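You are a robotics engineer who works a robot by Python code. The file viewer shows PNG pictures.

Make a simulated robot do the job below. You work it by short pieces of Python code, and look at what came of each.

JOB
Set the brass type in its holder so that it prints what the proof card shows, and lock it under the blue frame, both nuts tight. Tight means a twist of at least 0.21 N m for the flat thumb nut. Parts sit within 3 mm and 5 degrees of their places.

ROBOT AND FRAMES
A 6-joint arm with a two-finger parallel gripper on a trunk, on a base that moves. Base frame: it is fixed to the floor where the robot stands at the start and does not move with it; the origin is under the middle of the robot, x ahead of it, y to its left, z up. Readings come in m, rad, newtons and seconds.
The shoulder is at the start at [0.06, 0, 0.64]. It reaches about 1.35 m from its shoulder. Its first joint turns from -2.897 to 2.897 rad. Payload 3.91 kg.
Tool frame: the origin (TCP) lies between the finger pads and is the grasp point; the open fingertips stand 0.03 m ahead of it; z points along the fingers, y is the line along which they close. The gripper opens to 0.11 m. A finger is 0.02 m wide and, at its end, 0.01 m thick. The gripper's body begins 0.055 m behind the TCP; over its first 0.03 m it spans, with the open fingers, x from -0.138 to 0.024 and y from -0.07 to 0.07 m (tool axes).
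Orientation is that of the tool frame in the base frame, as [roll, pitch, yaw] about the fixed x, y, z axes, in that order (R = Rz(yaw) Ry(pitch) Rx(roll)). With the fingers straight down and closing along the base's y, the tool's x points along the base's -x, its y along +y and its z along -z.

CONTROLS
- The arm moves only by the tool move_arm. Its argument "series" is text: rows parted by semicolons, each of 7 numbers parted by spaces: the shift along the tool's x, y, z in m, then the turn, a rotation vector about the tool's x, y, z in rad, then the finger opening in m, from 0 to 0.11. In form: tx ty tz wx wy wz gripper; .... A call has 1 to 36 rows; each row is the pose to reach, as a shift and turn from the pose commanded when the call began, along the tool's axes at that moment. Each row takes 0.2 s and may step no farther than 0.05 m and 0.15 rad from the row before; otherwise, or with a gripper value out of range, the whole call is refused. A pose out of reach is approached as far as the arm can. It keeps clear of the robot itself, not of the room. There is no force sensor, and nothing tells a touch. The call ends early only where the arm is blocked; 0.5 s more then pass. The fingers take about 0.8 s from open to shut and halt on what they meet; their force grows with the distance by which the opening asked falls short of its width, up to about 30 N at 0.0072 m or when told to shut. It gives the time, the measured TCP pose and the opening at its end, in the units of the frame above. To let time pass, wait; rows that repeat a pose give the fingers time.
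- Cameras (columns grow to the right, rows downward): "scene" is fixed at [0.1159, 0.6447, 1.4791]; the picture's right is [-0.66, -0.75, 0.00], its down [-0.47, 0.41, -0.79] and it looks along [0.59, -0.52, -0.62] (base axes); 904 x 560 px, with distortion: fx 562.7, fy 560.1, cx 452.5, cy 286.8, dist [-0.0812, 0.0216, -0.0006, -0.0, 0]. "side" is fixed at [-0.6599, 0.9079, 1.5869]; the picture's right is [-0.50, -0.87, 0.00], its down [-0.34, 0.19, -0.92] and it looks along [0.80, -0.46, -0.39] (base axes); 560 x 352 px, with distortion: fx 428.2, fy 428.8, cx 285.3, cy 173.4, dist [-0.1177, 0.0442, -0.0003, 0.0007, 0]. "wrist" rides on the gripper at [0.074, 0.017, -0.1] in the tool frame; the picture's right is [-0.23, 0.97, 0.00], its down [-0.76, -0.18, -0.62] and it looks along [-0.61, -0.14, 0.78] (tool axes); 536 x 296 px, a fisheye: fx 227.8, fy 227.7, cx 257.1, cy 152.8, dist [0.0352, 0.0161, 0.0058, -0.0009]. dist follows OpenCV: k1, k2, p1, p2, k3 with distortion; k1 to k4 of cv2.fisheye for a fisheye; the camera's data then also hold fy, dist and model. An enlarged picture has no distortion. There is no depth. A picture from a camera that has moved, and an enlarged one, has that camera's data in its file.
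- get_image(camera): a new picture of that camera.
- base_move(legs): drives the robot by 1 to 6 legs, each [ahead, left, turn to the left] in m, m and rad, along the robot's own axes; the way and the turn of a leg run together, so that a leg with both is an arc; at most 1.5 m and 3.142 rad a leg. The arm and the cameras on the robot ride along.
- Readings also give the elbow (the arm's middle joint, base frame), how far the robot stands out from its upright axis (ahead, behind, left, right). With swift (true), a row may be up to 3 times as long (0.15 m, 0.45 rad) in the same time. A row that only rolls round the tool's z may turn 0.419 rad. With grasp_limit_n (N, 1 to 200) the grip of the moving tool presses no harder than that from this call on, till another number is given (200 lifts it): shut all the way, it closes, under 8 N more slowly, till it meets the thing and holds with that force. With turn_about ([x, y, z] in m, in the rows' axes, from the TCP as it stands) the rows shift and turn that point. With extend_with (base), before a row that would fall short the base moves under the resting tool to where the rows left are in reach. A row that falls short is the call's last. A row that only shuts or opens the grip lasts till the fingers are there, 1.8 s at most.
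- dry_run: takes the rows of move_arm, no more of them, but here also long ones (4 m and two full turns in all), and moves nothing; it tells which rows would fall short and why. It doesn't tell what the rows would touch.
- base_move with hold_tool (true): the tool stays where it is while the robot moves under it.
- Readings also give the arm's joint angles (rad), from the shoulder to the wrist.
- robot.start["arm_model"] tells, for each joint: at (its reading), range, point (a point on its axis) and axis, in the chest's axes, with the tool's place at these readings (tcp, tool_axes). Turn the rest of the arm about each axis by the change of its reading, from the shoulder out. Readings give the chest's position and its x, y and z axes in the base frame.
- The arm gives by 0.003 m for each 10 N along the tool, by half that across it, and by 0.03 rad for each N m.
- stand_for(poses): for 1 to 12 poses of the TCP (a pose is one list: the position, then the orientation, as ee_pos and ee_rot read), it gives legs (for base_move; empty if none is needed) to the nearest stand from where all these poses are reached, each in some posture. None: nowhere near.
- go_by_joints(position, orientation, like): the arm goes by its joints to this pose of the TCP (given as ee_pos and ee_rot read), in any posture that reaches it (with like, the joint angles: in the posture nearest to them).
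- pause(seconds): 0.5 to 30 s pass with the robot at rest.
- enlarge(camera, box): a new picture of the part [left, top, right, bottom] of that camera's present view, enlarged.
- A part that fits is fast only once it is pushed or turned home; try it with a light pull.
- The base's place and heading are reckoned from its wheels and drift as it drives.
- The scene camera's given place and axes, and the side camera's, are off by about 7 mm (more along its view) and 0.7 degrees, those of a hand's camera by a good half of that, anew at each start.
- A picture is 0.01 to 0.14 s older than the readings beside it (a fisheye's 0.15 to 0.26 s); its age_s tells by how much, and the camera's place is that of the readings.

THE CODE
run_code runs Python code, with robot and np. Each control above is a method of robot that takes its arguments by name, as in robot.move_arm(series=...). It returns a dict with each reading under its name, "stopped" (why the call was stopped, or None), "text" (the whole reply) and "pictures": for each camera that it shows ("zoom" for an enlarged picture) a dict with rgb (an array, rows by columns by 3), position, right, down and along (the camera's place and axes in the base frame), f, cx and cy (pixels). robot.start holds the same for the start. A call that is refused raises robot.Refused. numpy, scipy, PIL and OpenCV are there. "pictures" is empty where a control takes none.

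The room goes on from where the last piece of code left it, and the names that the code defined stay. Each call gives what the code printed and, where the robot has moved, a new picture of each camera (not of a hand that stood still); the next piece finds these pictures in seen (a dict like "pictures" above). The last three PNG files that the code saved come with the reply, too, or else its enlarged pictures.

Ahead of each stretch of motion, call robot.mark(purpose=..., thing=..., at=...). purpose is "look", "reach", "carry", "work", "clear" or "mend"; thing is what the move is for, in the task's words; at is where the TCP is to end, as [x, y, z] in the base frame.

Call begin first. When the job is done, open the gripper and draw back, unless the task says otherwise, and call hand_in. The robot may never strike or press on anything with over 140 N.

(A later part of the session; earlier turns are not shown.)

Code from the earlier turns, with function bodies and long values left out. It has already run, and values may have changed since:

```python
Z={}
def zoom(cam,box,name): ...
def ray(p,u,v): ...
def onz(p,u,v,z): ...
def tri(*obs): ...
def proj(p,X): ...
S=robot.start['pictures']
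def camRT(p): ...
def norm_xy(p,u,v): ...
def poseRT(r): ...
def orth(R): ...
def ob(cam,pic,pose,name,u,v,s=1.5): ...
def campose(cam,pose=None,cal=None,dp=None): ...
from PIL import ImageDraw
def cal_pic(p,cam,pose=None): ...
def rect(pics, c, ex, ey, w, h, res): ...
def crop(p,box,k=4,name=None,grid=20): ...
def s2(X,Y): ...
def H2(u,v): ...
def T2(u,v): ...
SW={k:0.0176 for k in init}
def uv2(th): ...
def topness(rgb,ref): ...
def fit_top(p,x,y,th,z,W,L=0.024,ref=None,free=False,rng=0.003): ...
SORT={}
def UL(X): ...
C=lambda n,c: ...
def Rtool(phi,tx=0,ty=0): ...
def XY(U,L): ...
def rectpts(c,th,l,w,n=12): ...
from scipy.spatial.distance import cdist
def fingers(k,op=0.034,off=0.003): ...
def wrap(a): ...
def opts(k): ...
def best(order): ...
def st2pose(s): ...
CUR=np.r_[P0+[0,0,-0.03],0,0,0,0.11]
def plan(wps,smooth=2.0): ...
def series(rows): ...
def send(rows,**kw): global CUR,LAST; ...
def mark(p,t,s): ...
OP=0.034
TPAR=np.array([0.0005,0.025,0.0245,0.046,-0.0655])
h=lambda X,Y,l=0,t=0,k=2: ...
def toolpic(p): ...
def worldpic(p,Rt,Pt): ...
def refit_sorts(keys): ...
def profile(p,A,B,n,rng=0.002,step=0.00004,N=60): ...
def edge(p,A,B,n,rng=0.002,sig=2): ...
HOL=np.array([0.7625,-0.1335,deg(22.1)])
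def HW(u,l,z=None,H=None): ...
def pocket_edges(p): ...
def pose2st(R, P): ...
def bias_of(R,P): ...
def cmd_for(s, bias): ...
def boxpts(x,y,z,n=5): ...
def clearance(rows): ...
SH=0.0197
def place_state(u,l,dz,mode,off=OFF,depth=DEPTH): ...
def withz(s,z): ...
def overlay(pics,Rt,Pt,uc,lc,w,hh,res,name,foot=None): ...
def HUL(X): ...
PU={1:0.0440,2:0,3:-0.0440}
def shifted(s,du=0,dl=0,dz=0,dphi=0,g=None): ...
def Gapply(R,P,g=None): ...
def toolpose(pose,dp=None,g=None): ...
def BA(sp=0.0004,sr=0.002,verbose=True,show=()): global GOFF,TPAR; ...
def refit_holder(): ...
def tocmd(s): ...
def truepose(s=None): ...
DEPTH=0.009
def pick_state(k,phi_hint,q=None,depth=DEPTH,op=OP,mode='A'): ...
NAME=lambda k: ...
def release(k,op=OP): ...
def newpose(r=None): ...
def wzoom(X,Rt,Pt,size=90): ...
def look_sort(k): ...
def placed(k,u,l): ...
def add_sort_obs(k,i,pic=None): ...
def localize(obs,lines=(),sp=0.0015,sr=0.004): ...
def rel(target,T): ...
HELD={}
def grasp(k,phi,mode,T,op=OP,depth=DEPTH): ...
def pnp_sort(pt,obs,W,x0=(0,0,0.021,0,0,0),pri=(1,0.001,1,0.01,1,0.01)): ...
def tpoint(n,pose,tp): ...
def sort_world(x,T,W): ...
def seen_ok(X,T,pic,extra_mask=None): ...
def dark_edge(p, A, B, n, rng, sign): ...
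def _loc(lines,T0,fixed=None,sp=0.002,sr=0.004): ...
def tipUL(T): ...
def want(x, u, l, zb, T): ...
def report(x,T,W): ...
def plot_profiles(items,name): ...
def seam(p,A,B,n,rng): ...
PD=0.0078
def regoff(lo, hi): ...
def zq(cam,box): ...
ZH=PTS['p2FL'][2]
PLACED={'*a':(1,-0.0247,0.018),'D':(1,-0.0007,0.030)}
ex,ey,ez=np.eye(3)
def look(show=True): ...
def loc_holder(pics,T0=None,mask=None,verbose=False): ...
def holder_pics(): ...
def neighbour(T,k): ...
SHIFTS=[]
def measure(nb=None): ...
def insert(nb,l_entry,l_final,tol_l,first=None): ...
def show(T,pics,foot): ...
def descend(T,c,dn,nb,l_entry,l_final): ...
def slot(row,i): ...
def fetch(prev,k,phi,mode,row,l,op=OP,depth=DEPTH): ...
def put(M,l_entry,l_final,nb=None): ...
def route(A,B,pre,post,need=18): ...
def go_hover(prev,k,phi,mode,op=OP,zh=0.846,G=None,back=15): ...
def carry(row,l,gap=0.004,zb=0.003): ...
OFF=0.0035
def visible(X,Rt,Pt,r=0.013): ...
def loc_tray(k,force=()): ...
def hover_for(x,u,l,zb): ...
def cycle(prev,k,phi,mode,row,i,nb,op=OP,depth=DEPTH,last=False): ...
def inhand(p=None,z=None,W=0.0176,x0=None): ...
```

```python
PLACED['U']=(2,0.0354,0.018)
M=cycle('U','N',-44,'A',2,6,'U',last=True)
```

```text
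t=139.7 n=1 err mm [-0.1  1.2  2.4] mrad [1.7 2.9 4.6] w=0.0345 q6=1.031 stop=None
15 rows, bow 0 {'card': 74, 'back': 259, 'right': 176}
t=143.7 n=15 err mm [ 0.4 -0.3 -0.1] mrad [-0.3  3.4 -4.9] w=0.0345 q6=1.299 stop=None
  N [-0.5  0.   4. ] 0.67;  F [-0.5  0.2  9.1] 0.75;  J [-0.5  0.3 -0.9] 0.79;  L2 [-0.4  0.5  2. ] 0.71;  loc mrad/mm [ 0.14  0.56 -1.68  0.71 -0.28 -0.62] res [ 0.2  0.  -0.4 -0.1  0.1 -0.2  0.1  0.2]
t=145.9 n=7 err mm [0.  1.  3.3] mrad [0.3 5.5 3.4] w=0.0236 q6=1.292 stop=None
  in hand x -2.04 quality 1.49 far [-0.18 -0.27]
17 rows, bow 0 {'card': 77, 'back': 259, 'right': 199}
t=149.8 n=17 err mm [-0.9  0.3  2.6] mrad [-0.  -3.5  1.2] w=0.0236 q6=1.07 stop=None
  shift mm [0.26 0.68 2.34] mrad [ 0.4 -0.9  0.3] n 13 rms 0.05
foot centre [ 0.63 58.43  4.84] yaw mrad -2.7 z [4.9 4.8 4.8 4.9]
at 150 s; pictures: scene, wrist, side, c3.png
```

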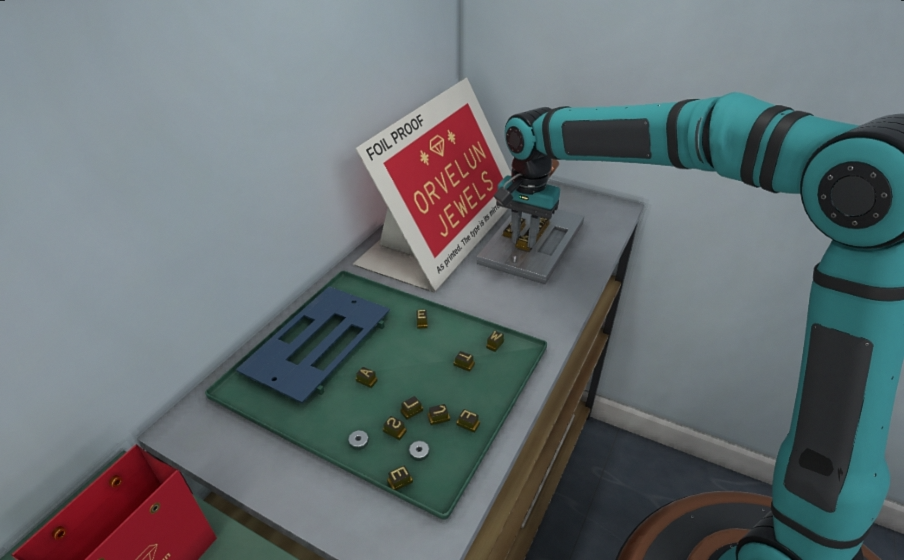

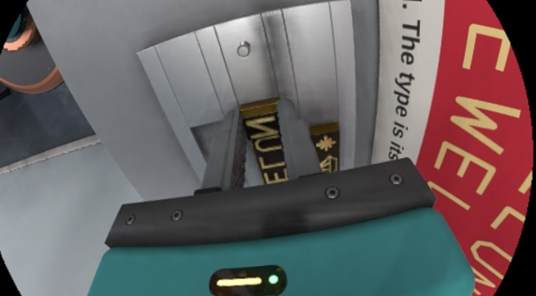

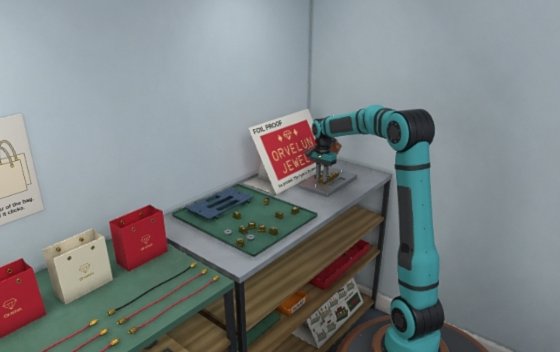

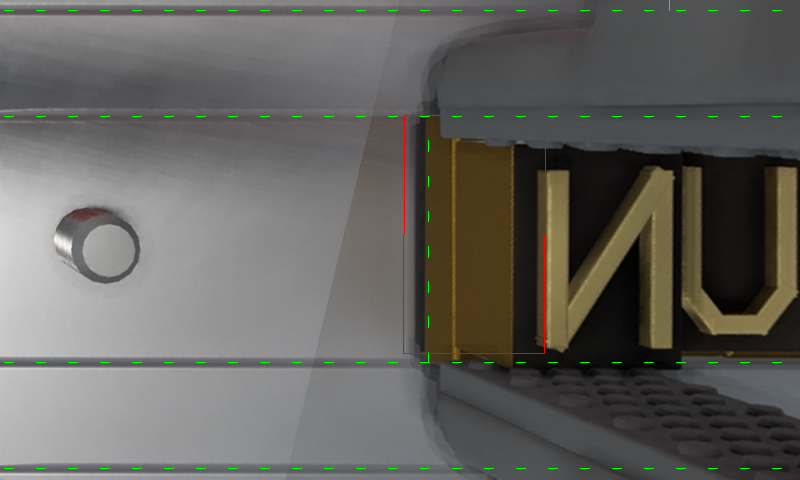

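```python
def scene_check(T,x,name='c2'):
    Z['sb']=zq('scene',[455,190,605,284]);ps=cal_pic(Z['sb'],'scene');foot,top=sort_world(x,T,0.0176)
    c=proj(ps,foot.mean(0))[0].astype(int);box=[c[0]-90,c[1]-110,c[0]+90,c[1]+50];im=crop(Z['sb'],box,6,None,20);d=ImageDraw.Draw(im)
    for P,col in ((foot,(0,255,0)),(top,(0,255,0)),(foot+[0,0,0.0074],(0,255,255))):
        for q in (proj(ps,P)-box[:2]+.5)*6: d.ellipse([q[0]-2,q[1]-2,q[0]+2,q[1]+2],fill=col)
    im.save(name+'.png')
    a,b=uv2(HOL[2]);L=np.argsort(-HUL(top)[:,1])[:2];A,B=top[L];o=edge(ps,A+(B-A)*.35,A+(B-A)*.65,ez,0.003)[0]
    print('  top edge seen higher by mm',round(o*1000,2))
    for n in('sc1','sc2','sc3'): print(n,proj(ps,T[1]+T[0]@tpoint(n,0,TPAR))[0].round(1),end=' ')
    return o
scene_check(M[0],HELD['x']);crop(Z['sb'],[250,0,550,150],4,'c1',20)
loc_holder(M[3],verbose=True)
```

```text
top edge seen higher by mm 1.68
sc1 [541.1 146. ] sc2 [478.9 130.2] sc3 [331.2  92.7] [('s', (59, 66, 0), -0.07), ('s', (59, 78, 0), -0.07), ('s', (59, 90, 0), -0.02), ('s', (59, 102, 0), 0.0), ('s', (29, 78, 0), 0.03), ('s', (29, 90, 0), 0.05), ('s', (29, 102, 0), 0.05), ('s', (-15, 84, 0), 0.0), ('s', (-29, 99, 0), 0.03), ('s', (-29, 111, 0), 0.0), ('s', (-50, 55, 0), 0.0), ('s', (-59, 87, 0), -0.1), ('t', (-60, 44, 0), 0.1)]
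  shift mm [0.26 0.68 2.34] mrad [ 0.4 -0.9  0.3] n 13 rms 0.05
at 150 s; pictures: c2.png, c1.png
```

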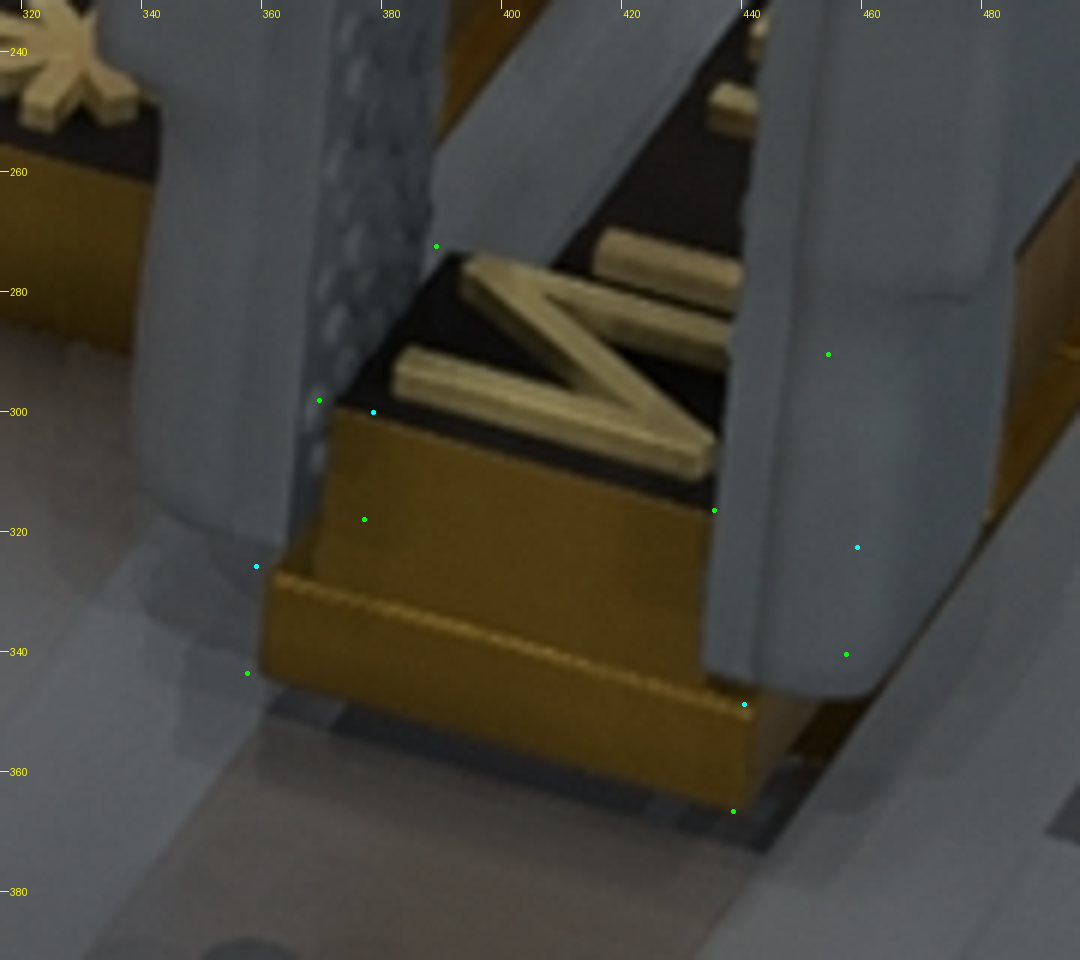

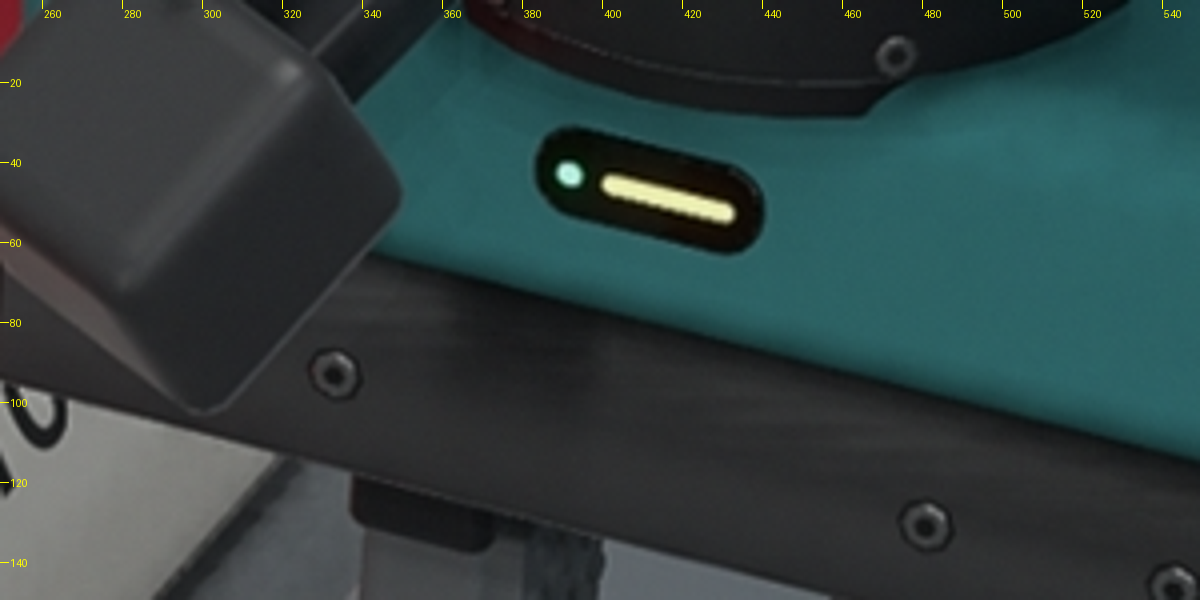

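```python
HELD['x'][2]+=0.00045;HELD['x'][0]-=0.00025
def near_slot(T,l,zb=0.0022):
    A=want(HELD['x'],PU[HELD['row']],l,zb,T);d=A-CUR
    send([CUR+d*np.array([.5,.5,.3,.5,0,0,0]),CUR+d*np.array([.9,.9,.7,.9,0,0,0]),A])
    M=measure();show(M[0],M[3],M[4]);return M
M=near_slot(M[0],0.0544);scene_check(M[0],HELD['x']);crop(Z['wa'],[0,0,536,536],2,'c1',50)
```

```text
t=150.6 n=3 err mm [-1.   1.   1.8] mrad [-0.  -3.5 -1.5] w=0.0236 q6=1.065 stop=None
  shift mm [-0.1   2.    2.22] mrad [ 0.6 -1.7 -0.5] n 16 rms 0.1
foot centre [ 0.2  55.76  2.08] yaw mrad -0.8 z [2.1 2.1 2.1 2.1]
  top edge seen higher by mm 2.37
sc1 [544.8 149.2] sc2 [482.7 133.4] sc3 [335.2  96. ]
at 151 s; pictures: scene, wrist, side, c3.png, c2.png, c1.png
```

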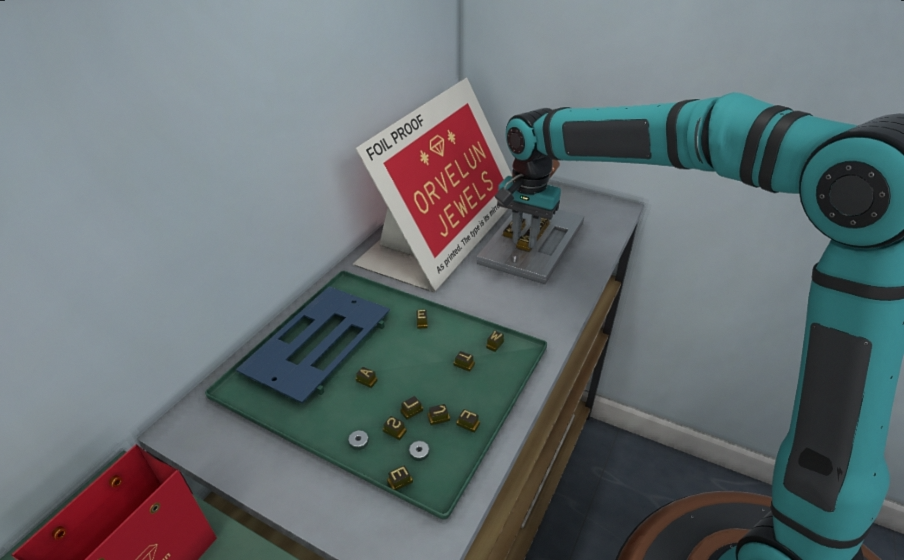

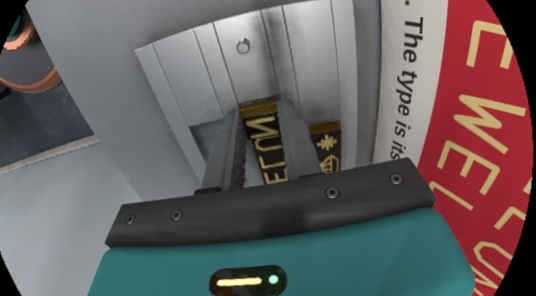

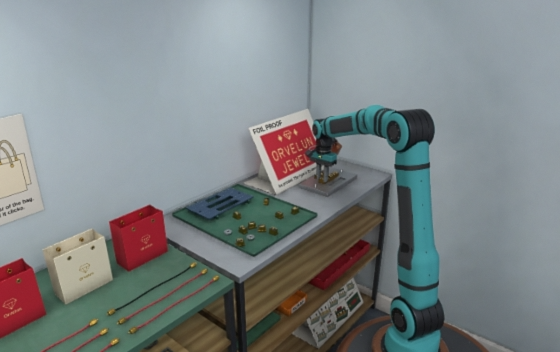

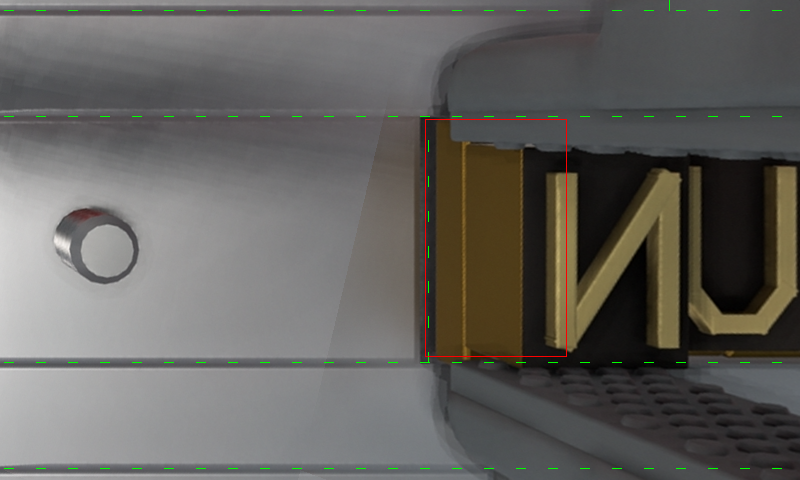

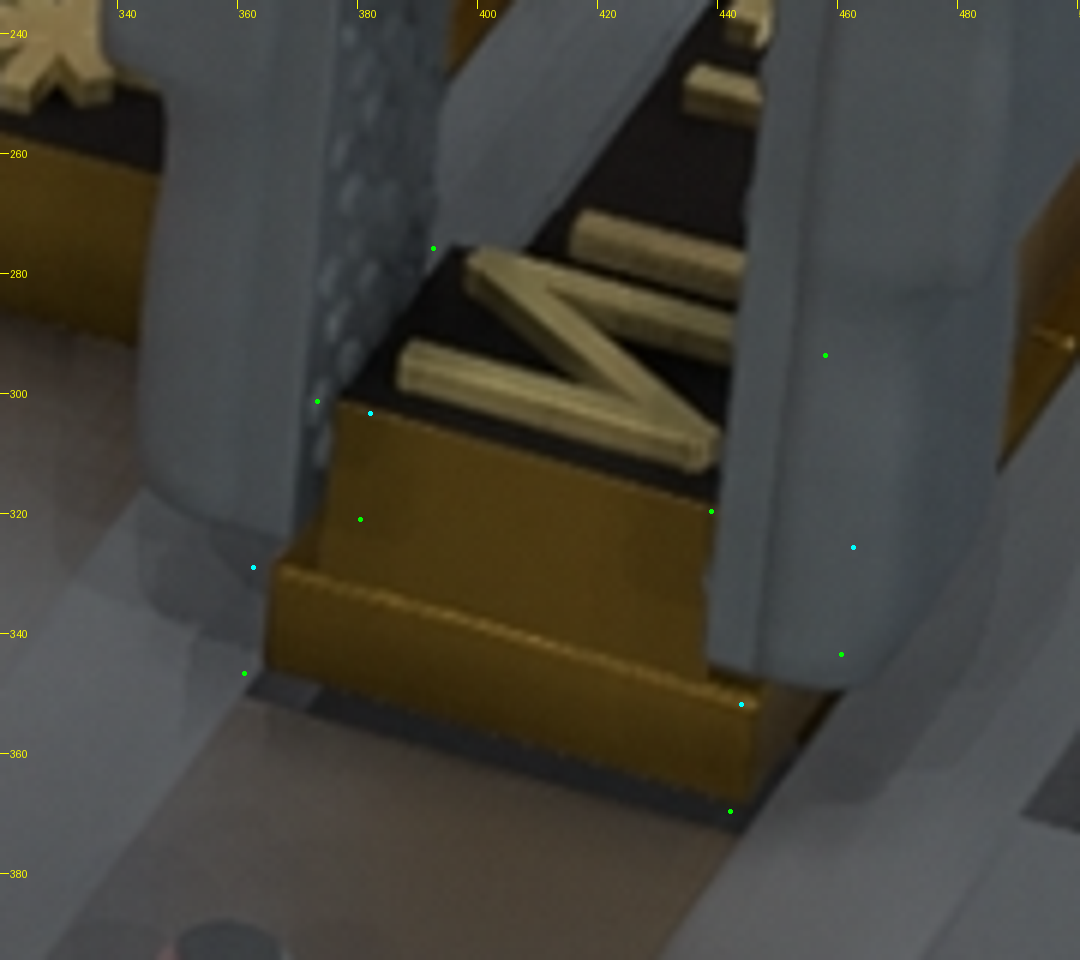

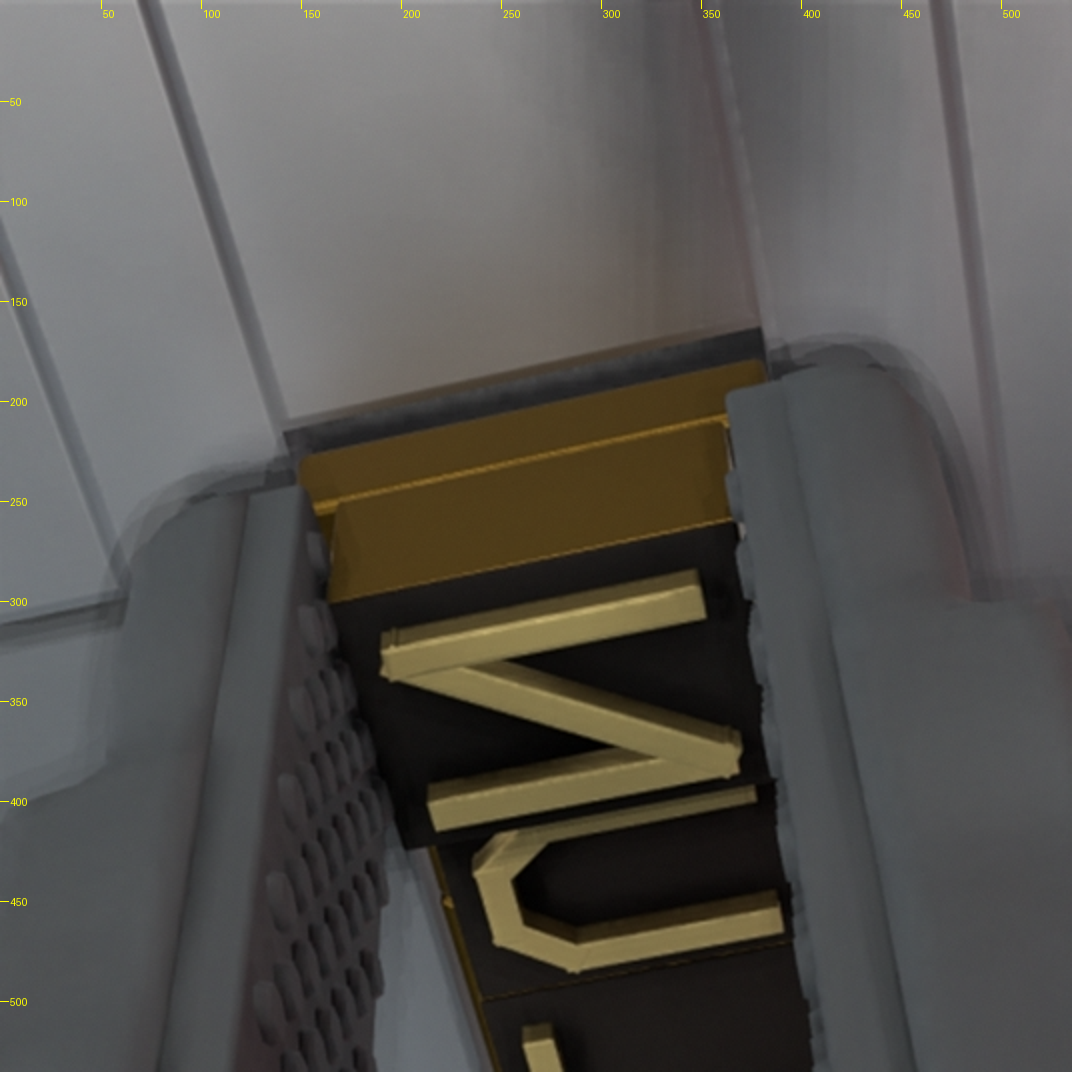

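```python
def put_last(M,l,du=0):
    x=HELD['x'];u=PU[HELD['row']];T,c=M[:2]
    A=want(x,u+du,l,0,T);z=A[2]+SHIFTS[-1][3][2]-0.0018
    send([withz(A,z+0.0008),withz(A,z-0.0008),withz(A,z-0.0034)])
    for it in range(3):
        T,c,_,pics,foot=measure()
        if c[2]<-0.0012: break
        show(T,pics,foot);raise RuntimeError('on the rim')
    B=want(x,u,c[1],-PD-0.0003,T);send([(CUR+B)/2,withz(B,B[2]+0.001),B])
    T,c,_,pics,foot=measure();show(T,pics,foot);PLACED[HELD['k']]=(HELD['row'],HELD['l']+0.001,0.018)
put_last(M,0.0556,0.0001);scene_check(loc_holder(holder_pics()),HELD['x'])
```

```text
t=152.2 n=3 err mm [-0.9  1.6  1.7] mrad [-0.  -3.5 -2.3] w=0.0236 q6=1.065 stop=None
  shift mm [-0.2   1.26  1.26] mrad [ 0.3 -1.  -0.5] n 14 rms 0.07
foot centre [-0.28 54.96 -3.94] yaw mrad -0.0 z [-3.9 -4.  -4.  -3.9]
t=152.9 n=3 err mm [-0.5  1.2  2.9] mrad [-0.  -3.5 -2.3] w=0.0236 q6=1.066 stop=None
  shift mm [-0.23  1.8   3.19] mrad [ 0.6 -1.8 -1.3] n 15 rms 0.11
foot centre [ 0.21 55.47 -6.17] yaw mrad -0.8 z [-6.1 -6.2 -6.2 -6.1]
  shift mm [-0.22  1.79  3.2 ] mrad [ 0.5 -1.8 -1.1] n 16 rms 0.1
  top edge seen higher by mm 2.21
sc1 [542.4 171.2] sc2 [480.6 155.4] sc3 [333.9 117.8]
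at 153 s; pictures: scene, wrist, side, c3.png, c2.png
```

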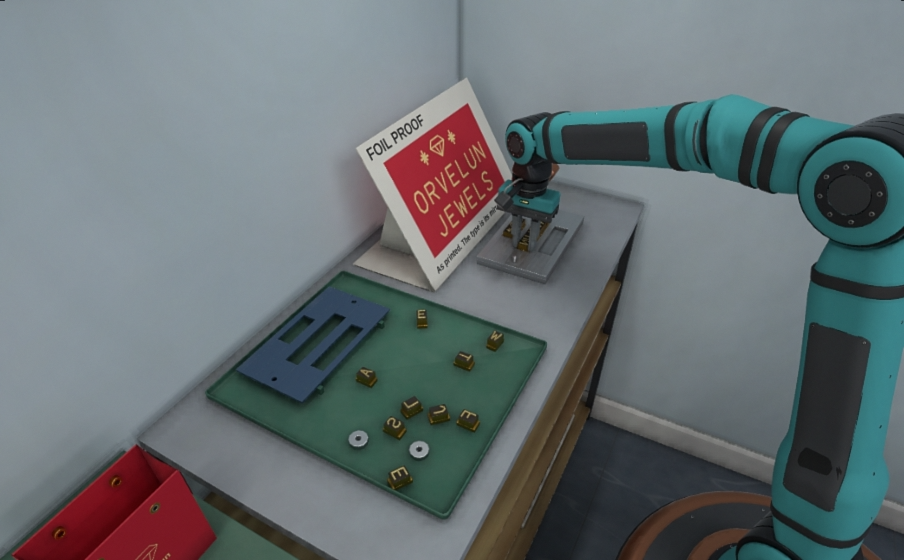

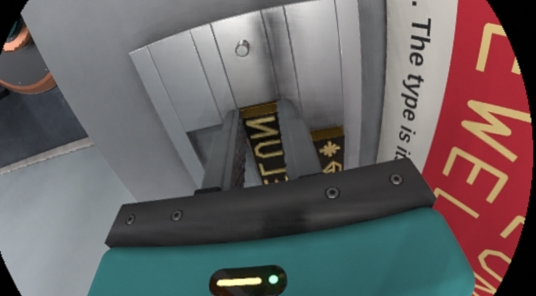

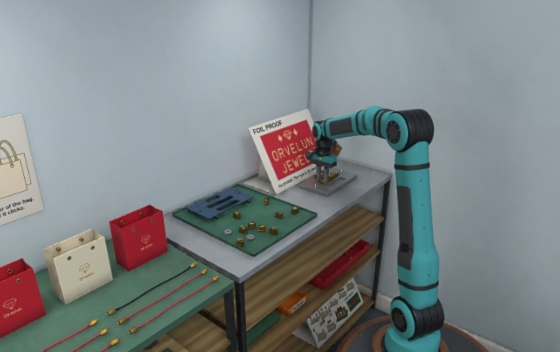

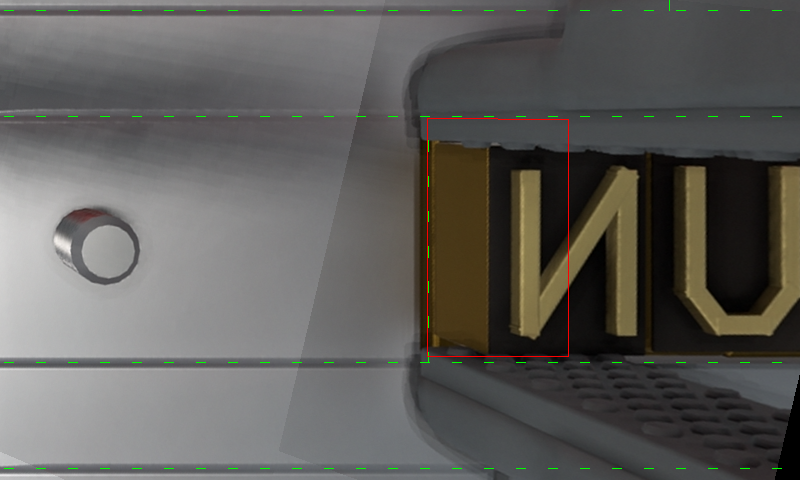

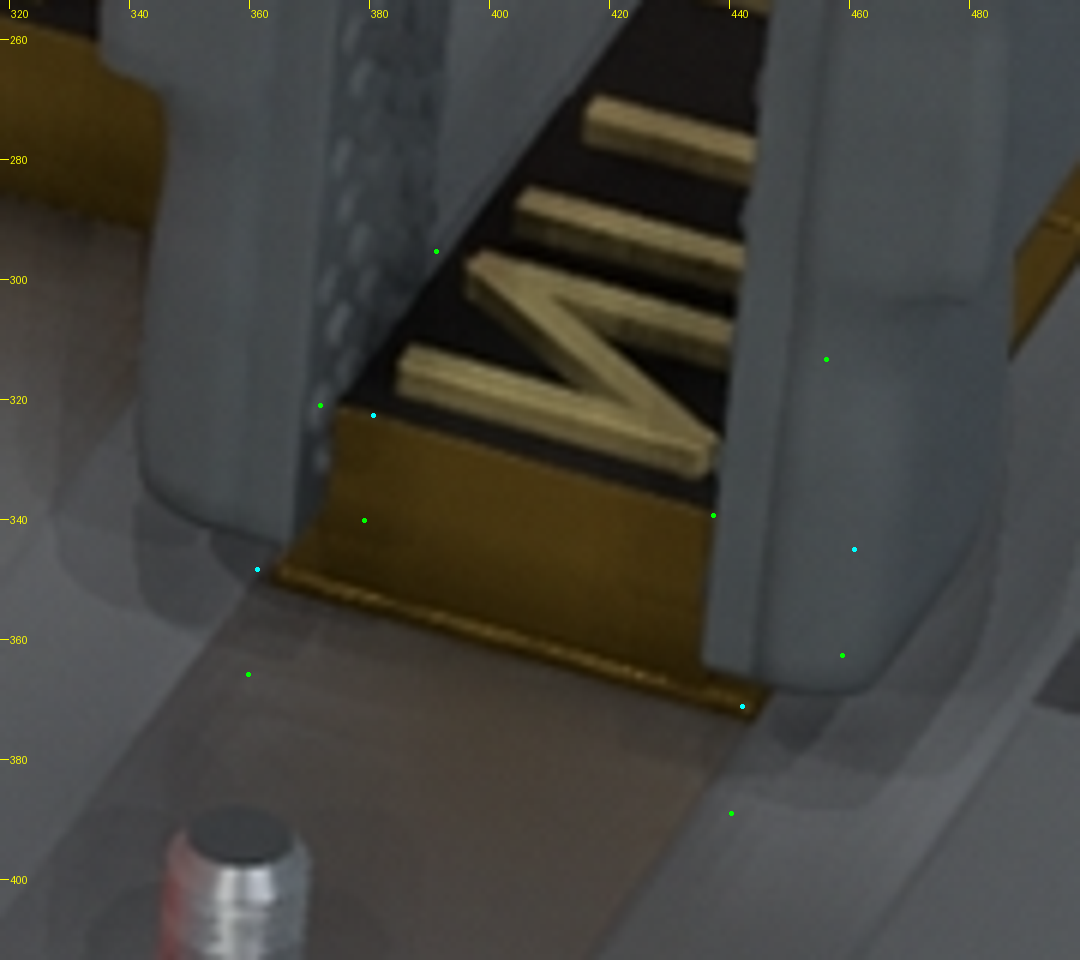

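```python
def put(M,l_entry,l_final):
    x=HELD['x'];u=PU[HELD['row']];T,c=M[:2]
    def zfix(): return SHIFTS[-1][3][2]-0.0017
    A=want(x,u+0.00015,l_entry,0,T);z=A[2]+zfix();top=CUR[2]-z
    send([withz((CUR+3*A)/4,z+top*0.8),withz(A,z+max(top*0.5,0.0015)),withz(A,z+0.0002),withz(A,z-0.0014),withz(A,z-0.0038)])
    for it in range(3):
        T,c,_,pics,foot=measure()
        if c[2]<-0.0012: break
        print('on the rim');A=want(x,u-0.5*(c[0]-u),l_entry,0,T);A[2]=CUR[2];mark('mend',NAME(HELD['k']),A);send([(A+CUR)/2,A,A])
    else:
        show(T,pics,foot);raise RuntimeError('on the rim')
    B=want(x,u,l_final,-PD,T);B[2]+=zfix() if it==0 else 0;m=(CUR+B)/2
    if it: mark('carry',NAME(HELD['k']),B)
    send([withz(m,B[2]+0.0028),withz(B,B[2]+0.0012),B])
    T,c,_,pics,foot=measure();show(T,pics,foot);x2=inhand(Z['wa'],x0=x[0])
    ok=c[2]<-0.005 and abs(x2[0]-x[0])<0.0006
    PLACED[HELD['k']]=(HELD['row'],HELD['l'],0.018);print('SEATED' if ok else 'CHECK');return ok
def cycle(prev,k,phi,mode,row,i,nb,op=OP,depth=DEPTH,last=False):
    l=slot(row,i);l0=max(l,PLACED[nb][1]+0.018) if nb else l
    go_hover(prev,k,phi,mode,op);T=loc_tray(k);grasp(k,phi,mode,T,op,depth);x=HELD['x']=inhand()
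    assert abs(abs(x[0])-OFF)<0.0025
    carry(row,l0,0.0045,0.0025);HELD['l']=l
    M=measure(nb);T,c,dn=M[:3]
    if last: show(T,M[3],M[4]);return M
    ok=put(M,l0+dn+0.0026,l-(0.0007 if mode=='B' else 0.0002)+(0.001 if abs(x[0])<0.0015 else 0));assert ok
    PLACED[k]=(row,max(l,SHIFTS[-1][2][1]+0.0003),0.018)
F=fingers('J',0.031,0.0035);print({j:round(cdist(F,rectpts(SORT[j],SORT[j][2],0.024,SW[j])).min()*1000,1) for j in('F','L2','S')})
cycle('N','J',-24,'A',3,0,None,op=0.031)
```

```text
{'F': np.float64(3.8), 'L2': np.float64(11.4), 'S': np.float64(27.9)}
t=153.5 n=1 err mm [-0.5  1.8  1.7] mrad [-0.4 -2.5 -2.3] w=0.0343 q6=1.066 stop=None
16 rows, bow 0 {'card': 72, 'back': 230, 'right': 195}
t=157.8 n=16 err mm [-0.2  0.1  0.1] mrad [ 0.2  0.4 -0.2] w=0.0314 q6=1.019 stop=None
  J [-0.7  0.7 -6.3] 0.75;  S [-0.6  1.   2.1] 0.67;  loc mrad/mm [ 0.19 -0.92 -0.18  0.85 -0.86 -0.58] res [ 0.1 -0.1 -0.1  0.3]
t=160.3 n=7 err mm [-1.1  0.7  1.1] mrad [ 0.2  0.4 -1.4] w=0.0233 q6=1.023 stop=None
  in hand x -4.52 quality 1.5 far [-0.47 -0.63]
21 rows, bow 0 {'card': 81, 'back': 231, 'right': 102}
t=165.5 n=21 err mm [-0.6  1.5  0.6] mrad [ 0.1 -1.2  2.2] w=0.0233 q6=0.916 stop=None
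  shift mm [1.06 0.41 1.55] mrad [0.5 1.8 0.7] n 14 rms 0.18
foot centre [-42.81 -41.67   4.05] yaw mrad -2.3 z [4.  4.1 4.1 4. ]
t=166.8 n=5 err mm [-0.4  2.2  2. ] mrad [ 2.  -0.5 -0.1] w=0.0233 q6=0.913 stop=None
  shift mm [1.01 0.39 2.29] mrad [ 0.1 -0.3  0.5] n 13 rms 0.04
foot centre [-43.87 -43.63  -3.21] yaw mrad -0.3 z [-3.2 -3.2 -3.2 -3.2]
t=168.0 n=3 err mm [-0.7  0.4  1.7] mrad [ 2.4 -1.4 -0.3] w=0.0233 q6=0.909 stop=None
  shift mm [0.77 0.3  1.34] mrad [ 0.2 -0.1  0.2] n 10 rms 0.05
foot centre [-44.27 -46.38  -8.16] yaw mrad -0.3 z [-8.2 -8.2 -8.2 -8.2]
  in hand x -4.82 quality 1.45 far [-0.16 -0.3 ]
SEATED
at 168 s; pictures: scene, wrist, side, c3.png
```

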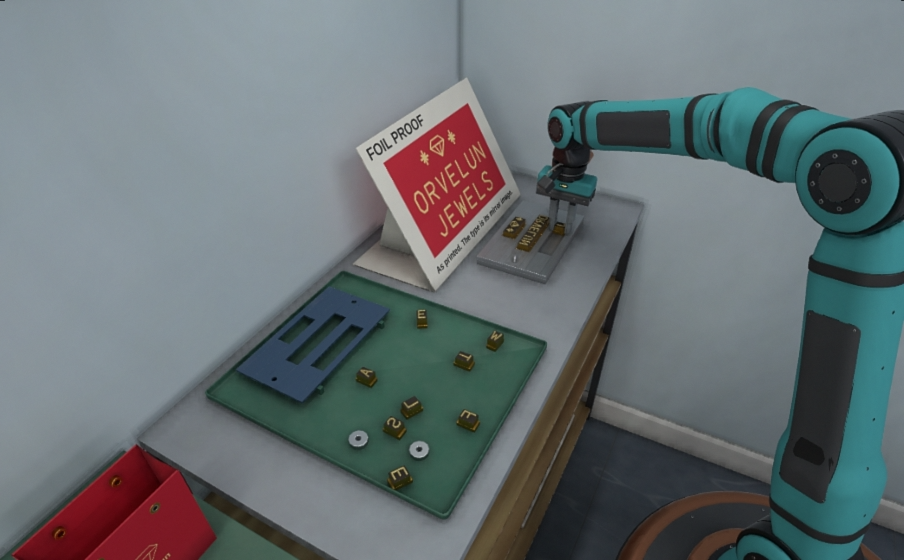

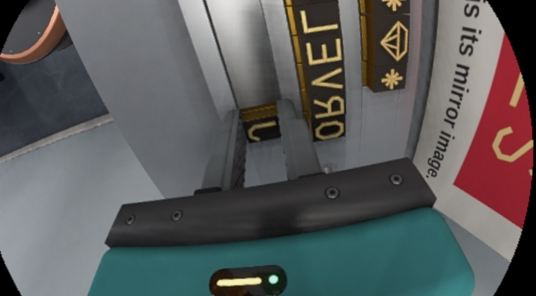

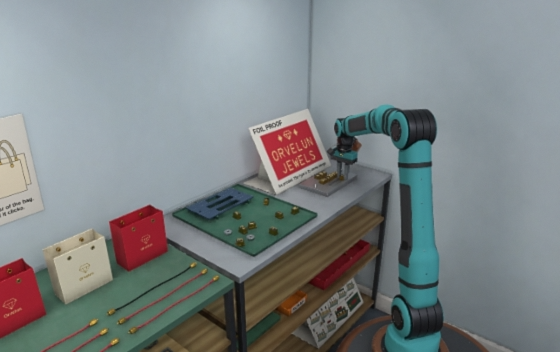

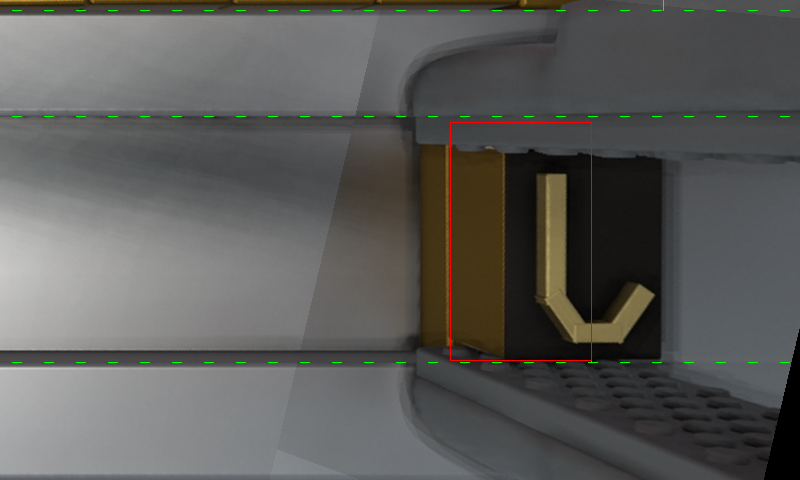

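```python
for k in('*a','*b','O','N'): placed(k,PU[PLACED[k][0]],PLACED[k][1])
T=loc_holder(holder_pics(),verbose=True)
for k in('*a','O','D'): neighbour(T,k)
```

```text
placed *a [ 43.72 -24.91] deg -0.7 0.27
placed *b [44.55 23.82] deg -0.3 0.32
placed O [  0.35 -56.98] deg -0.8 0.12
placed N [ 0.37 53.31] deg 0.1 0.31
[('s', (29, -41, 0), -0.05), ('s', (29, -54, 0), -0.02), ('s', (29, -65, 0), 0.0), ('s', (29, -77, 0), 0.0), ('s', (29, -90, 0), 0.0), ('t', (-60, -10, 0), -0.1), ('b', (-59, -10, -8), 0.05), ('t', (-60, 8, 0), -0.05), ('b', (-59, 8, -8), 0.05), ('t', (-60, 26, 0), -0.05), ('b', (-59, 26, -8), 0.05)]
  shift mm [0.77 0.3  1.35] mrad [ 0.2 -0.1  0.2] n 11 rms 0.05
  neighbour *a [ 43.92 -24.89] deg -0.0 score 0.64
  neighbour O [ -0.15 -55.55] deg 0.1 score 0.45
  neighbour D [44.46 -0.73] deg 0.1 score 0.58
at 168 s; pictures: 577_zoom.png, 578_zoom.png, 579_zoom.png
```

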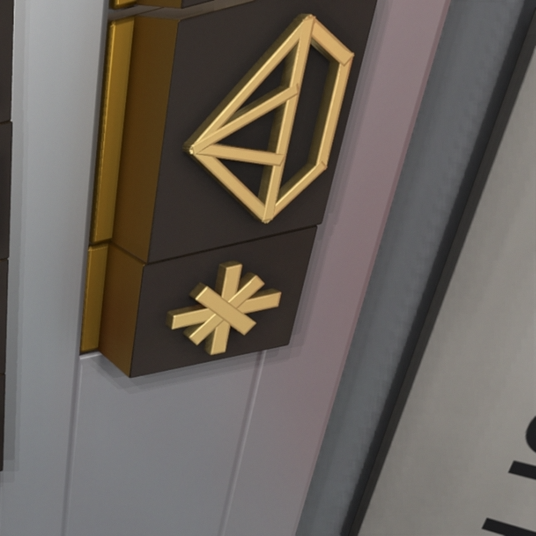

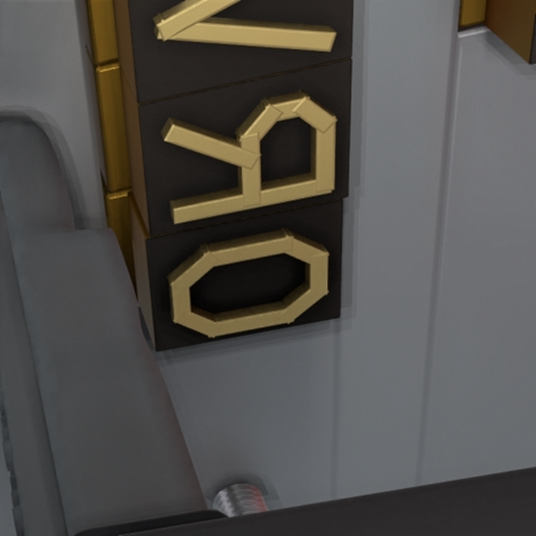

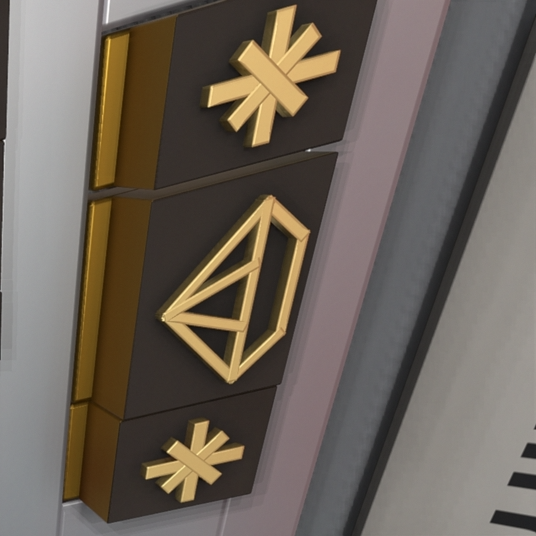

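```python
PLACED['*a']=(1,-0.0250,0.018);PLACED['D']=(1,-0.0008,0.030);PLACED['*b']=(1,0.0237,0.018)
def measure(nb=None):
    pics=holder_pics();T=loc_holder(pics);res=[]
    if HELD['row']==3:
        for k in('*a','D','*b'):
            row,l,w=PLACED[k];X=HW(PU[row],l,ZH-PD+SH);uv=proj(worldpic(S['wrist'],*T),X)[0]
            if 12<uv[1]<135 and (uv[0]>335 or uv[0]<185):
                pw=worldpic(wzoom(X,*T),*T);q,s=fit_top(pw,X[0],X[1],HOL[2],X[2],w-0.0004,rng=0.0025)
                if s>0.45: res.append(HUL(np.r_[q[:2],0])[0,1]-l)
        if res: T=(T[0],T[1]-0.7*np.median(res)*uv2(HOL[2])[1]);print('  landmarks',(np.array(res)*1000).round(2))
    foot=report(HELD['x'],T,0.0176);c=HUL(foot).mean(0)
    SHIFTS.append((HELD['mode'],HELD['row'],c.copy(),T[1]+0.04*T[0][:,2]-(truepose()[1]+0.04*truepose()[0][:,2])))
    dn=0
    if nb and HELD['mode']=='B':
        ln,s=neighbour(T,nb)
        if s>0.36 and abs(ln-PLACED[nb][1])<0.002: dn=ln-PLACED[nb][1]
    return T,c,dn,pics,foot
cycle('J','E3',-11,'A',3,1,'J',depth=0.0085)
```

```text
t=169.3 n=1 err mm [-0.4  0.3  1.7] mrad [-1.8  3.6 -1.4] w=0.0348 q6=0.913 stop=None
21 rows, bow 0 {'card': 81, 'back': 228, 'right': 97}
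t=174.7 n=21 err mm [-1.1  2.1  1.3] mrad [-0.7  0.7 -0.8] w=0.0348 q6=0.998 stop=None
  E3 [ 0.2 -1.2 -6.4] 0.73;  loc mrad/mm [-0.06 -0.51  0.19 -0.2   1.18 -0.08] res [ 0.1 -0. ]
t=177.2 n=7 err mm [-0.6  1.9  0.7] mrad [-2.5  2.1 -0.6] w=0.0234 q6=0.997 stop=None
  in hand x -2.92 quality 1.5 far [-0.42 -0.44]
23 rows, bow 0 {'card': 81, 'back': 229, 'right': 118}
t=182.8 n=23 err mm [-0.9  1.1  1.7] mrad [ 4.  -2.9 -0.8] w=0.0234 q6=0.937 stop=None
  shift mm [0.42 0.05 0.44] mrad [ 0.1 -0.   0.3] n 11 rms 0.05
  landmarks [0.49 0.55 1.05]
foot centre [-43.49 -24.08   2.94] yaw mrad -2.7 z [2.9 2.9 2.9 2.9]
t=184.2 n=5 err mm [-0.2  2.2  2.8] mrad [ 3.3 -1.  -3.5] w=0.0234 q6=0.937 stop=None
  shift mm [0.69 0.28 1.59] mrad [ 0.1 -0.2 -0.1] n 9 rms 0.06
  landmarks [-0.15 -0.22  0.27]
foot centre [-43.52 -24.88  -3.91] yaw mrad -0.5 z [-3.9 -3.9 -3.9 -3.9]
t=185.0 n=3 err mm [-0.9  1.6  1.8] mrad [ 4.  -2.9 -3.9] w=0.0234 q6=0.932 stop=None
  shift mm [0.79 0.31 1.95] mrad [ 0.  -0.3 -0. ] n 9 rms 0.06
  landmarks [-0.76 -0.86 -0.37]
foot centre [-43.91 -27.98  -7.55] yaw mrad 0.1 z [-7.5 -7.6 -7.6 -7.5]
  in hand x -3.18 quality 1.49 far [-0.73 -0.69]
SEATED
at 185 s; pictures: scene, wrist, side, c3.png
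```

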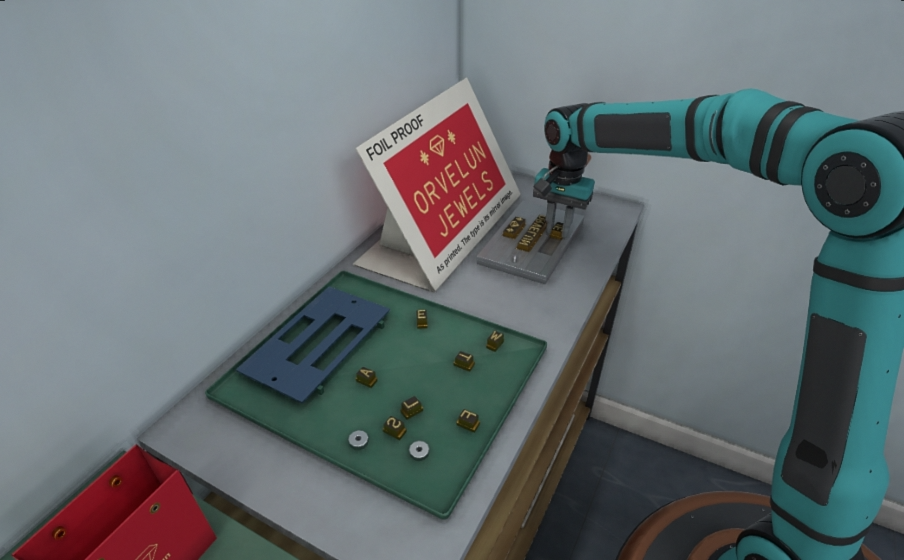

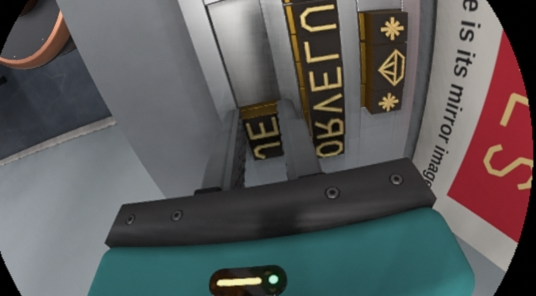

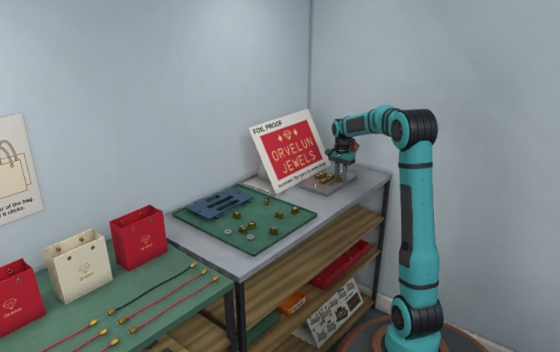

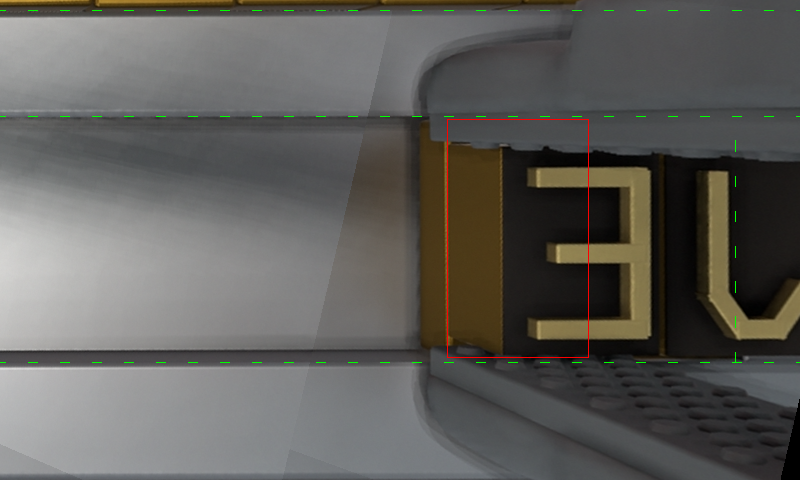

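```python
cycle('E3','W',16,'B',3,2,'E3')
```

```text
t=185.5 n=1 err mm [-0.9  2.   0.8] mrad [ 2.  -0.5  5.1] w=0.0345 q6=0.923 stop=None
17 rows, bow 0 {'card': 67, 'back': 226, 'right': 113}
t=189.9 n=17 err mm [-0.9  2.6  0.7] mrad [-1.4  5.3  2.9] w=0.0345 q6=-0.002 stop=None
  W [  0.6  -0.2 -10.8] 0.68;  loc mrad/mm [-0.87  1.95  2.06 -0.33  0.31 -0.32] res [-0. -0.]
t=192.4 n=7 err mm [-1.1  1.2  1. ] mrad [-1.4  5.3  5. ] w=0.0234 q6=-0.003 stop=None
  in hand x 4.6 quality 1.49 far [-0.26 -0.36]
21 rows, bow 0 {'card': 64, 'back': 238, 'right': 177}
t=197.5 n=21 err mm [-1.2  1.4  1.7] mrad [-2.4  2.3  3.8] w=0.0234 q6=-2.176 stop=None
  shift mm [0.29 0.12 0.54] mrad [-0.1 -0.3  0.2] n 5 rms 0.02
  landmarks [-0.91]
foot centre [-43.78  -4.55   3.04] yaw mrad -2.8 z [3. 3. 3. 3.]
  neighbour E3 [-44.11 -27.94] deg -0.1 score 0.53
t=198.9 n=5 err mm [-1.1  2.1  1.4] mrad [-2.4  2.3  1. ] w=0.0234 q6=-2.182 stop=None
  shift mm [0.41 0.16 2.42] mrad [-0.1 -0.7 -0.1] n 5 rms 0.02
  landmarks [-1.]
foot centre [-43.72  -7.27  -3.08] yaw mrad -0.3 z [-3.1 -3.1 -3.1 -3.1]
t=199.6 n=3 err mm [-0.6  1.9  3.5] mrad [-0.2 -0.3 -0.3] w=0.0234 q6=-2.187 stop=None
  shift mm [0.55 0.22 2.41] mrad [ 0.2 -0.6 -0.5] n 6 rms 0.04
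  landmarks [-1.07]
foot centre [-43.85 -10.85  -7.09] yaw mrad -0.4 z [-7.1 -7.1 -7.1 -7.1]
  in hand x 4.42 quality 1.48 far [-0.13 -0.25]
SEATED
at 200 s; pictures: scene, wrist, side, c3.png
```

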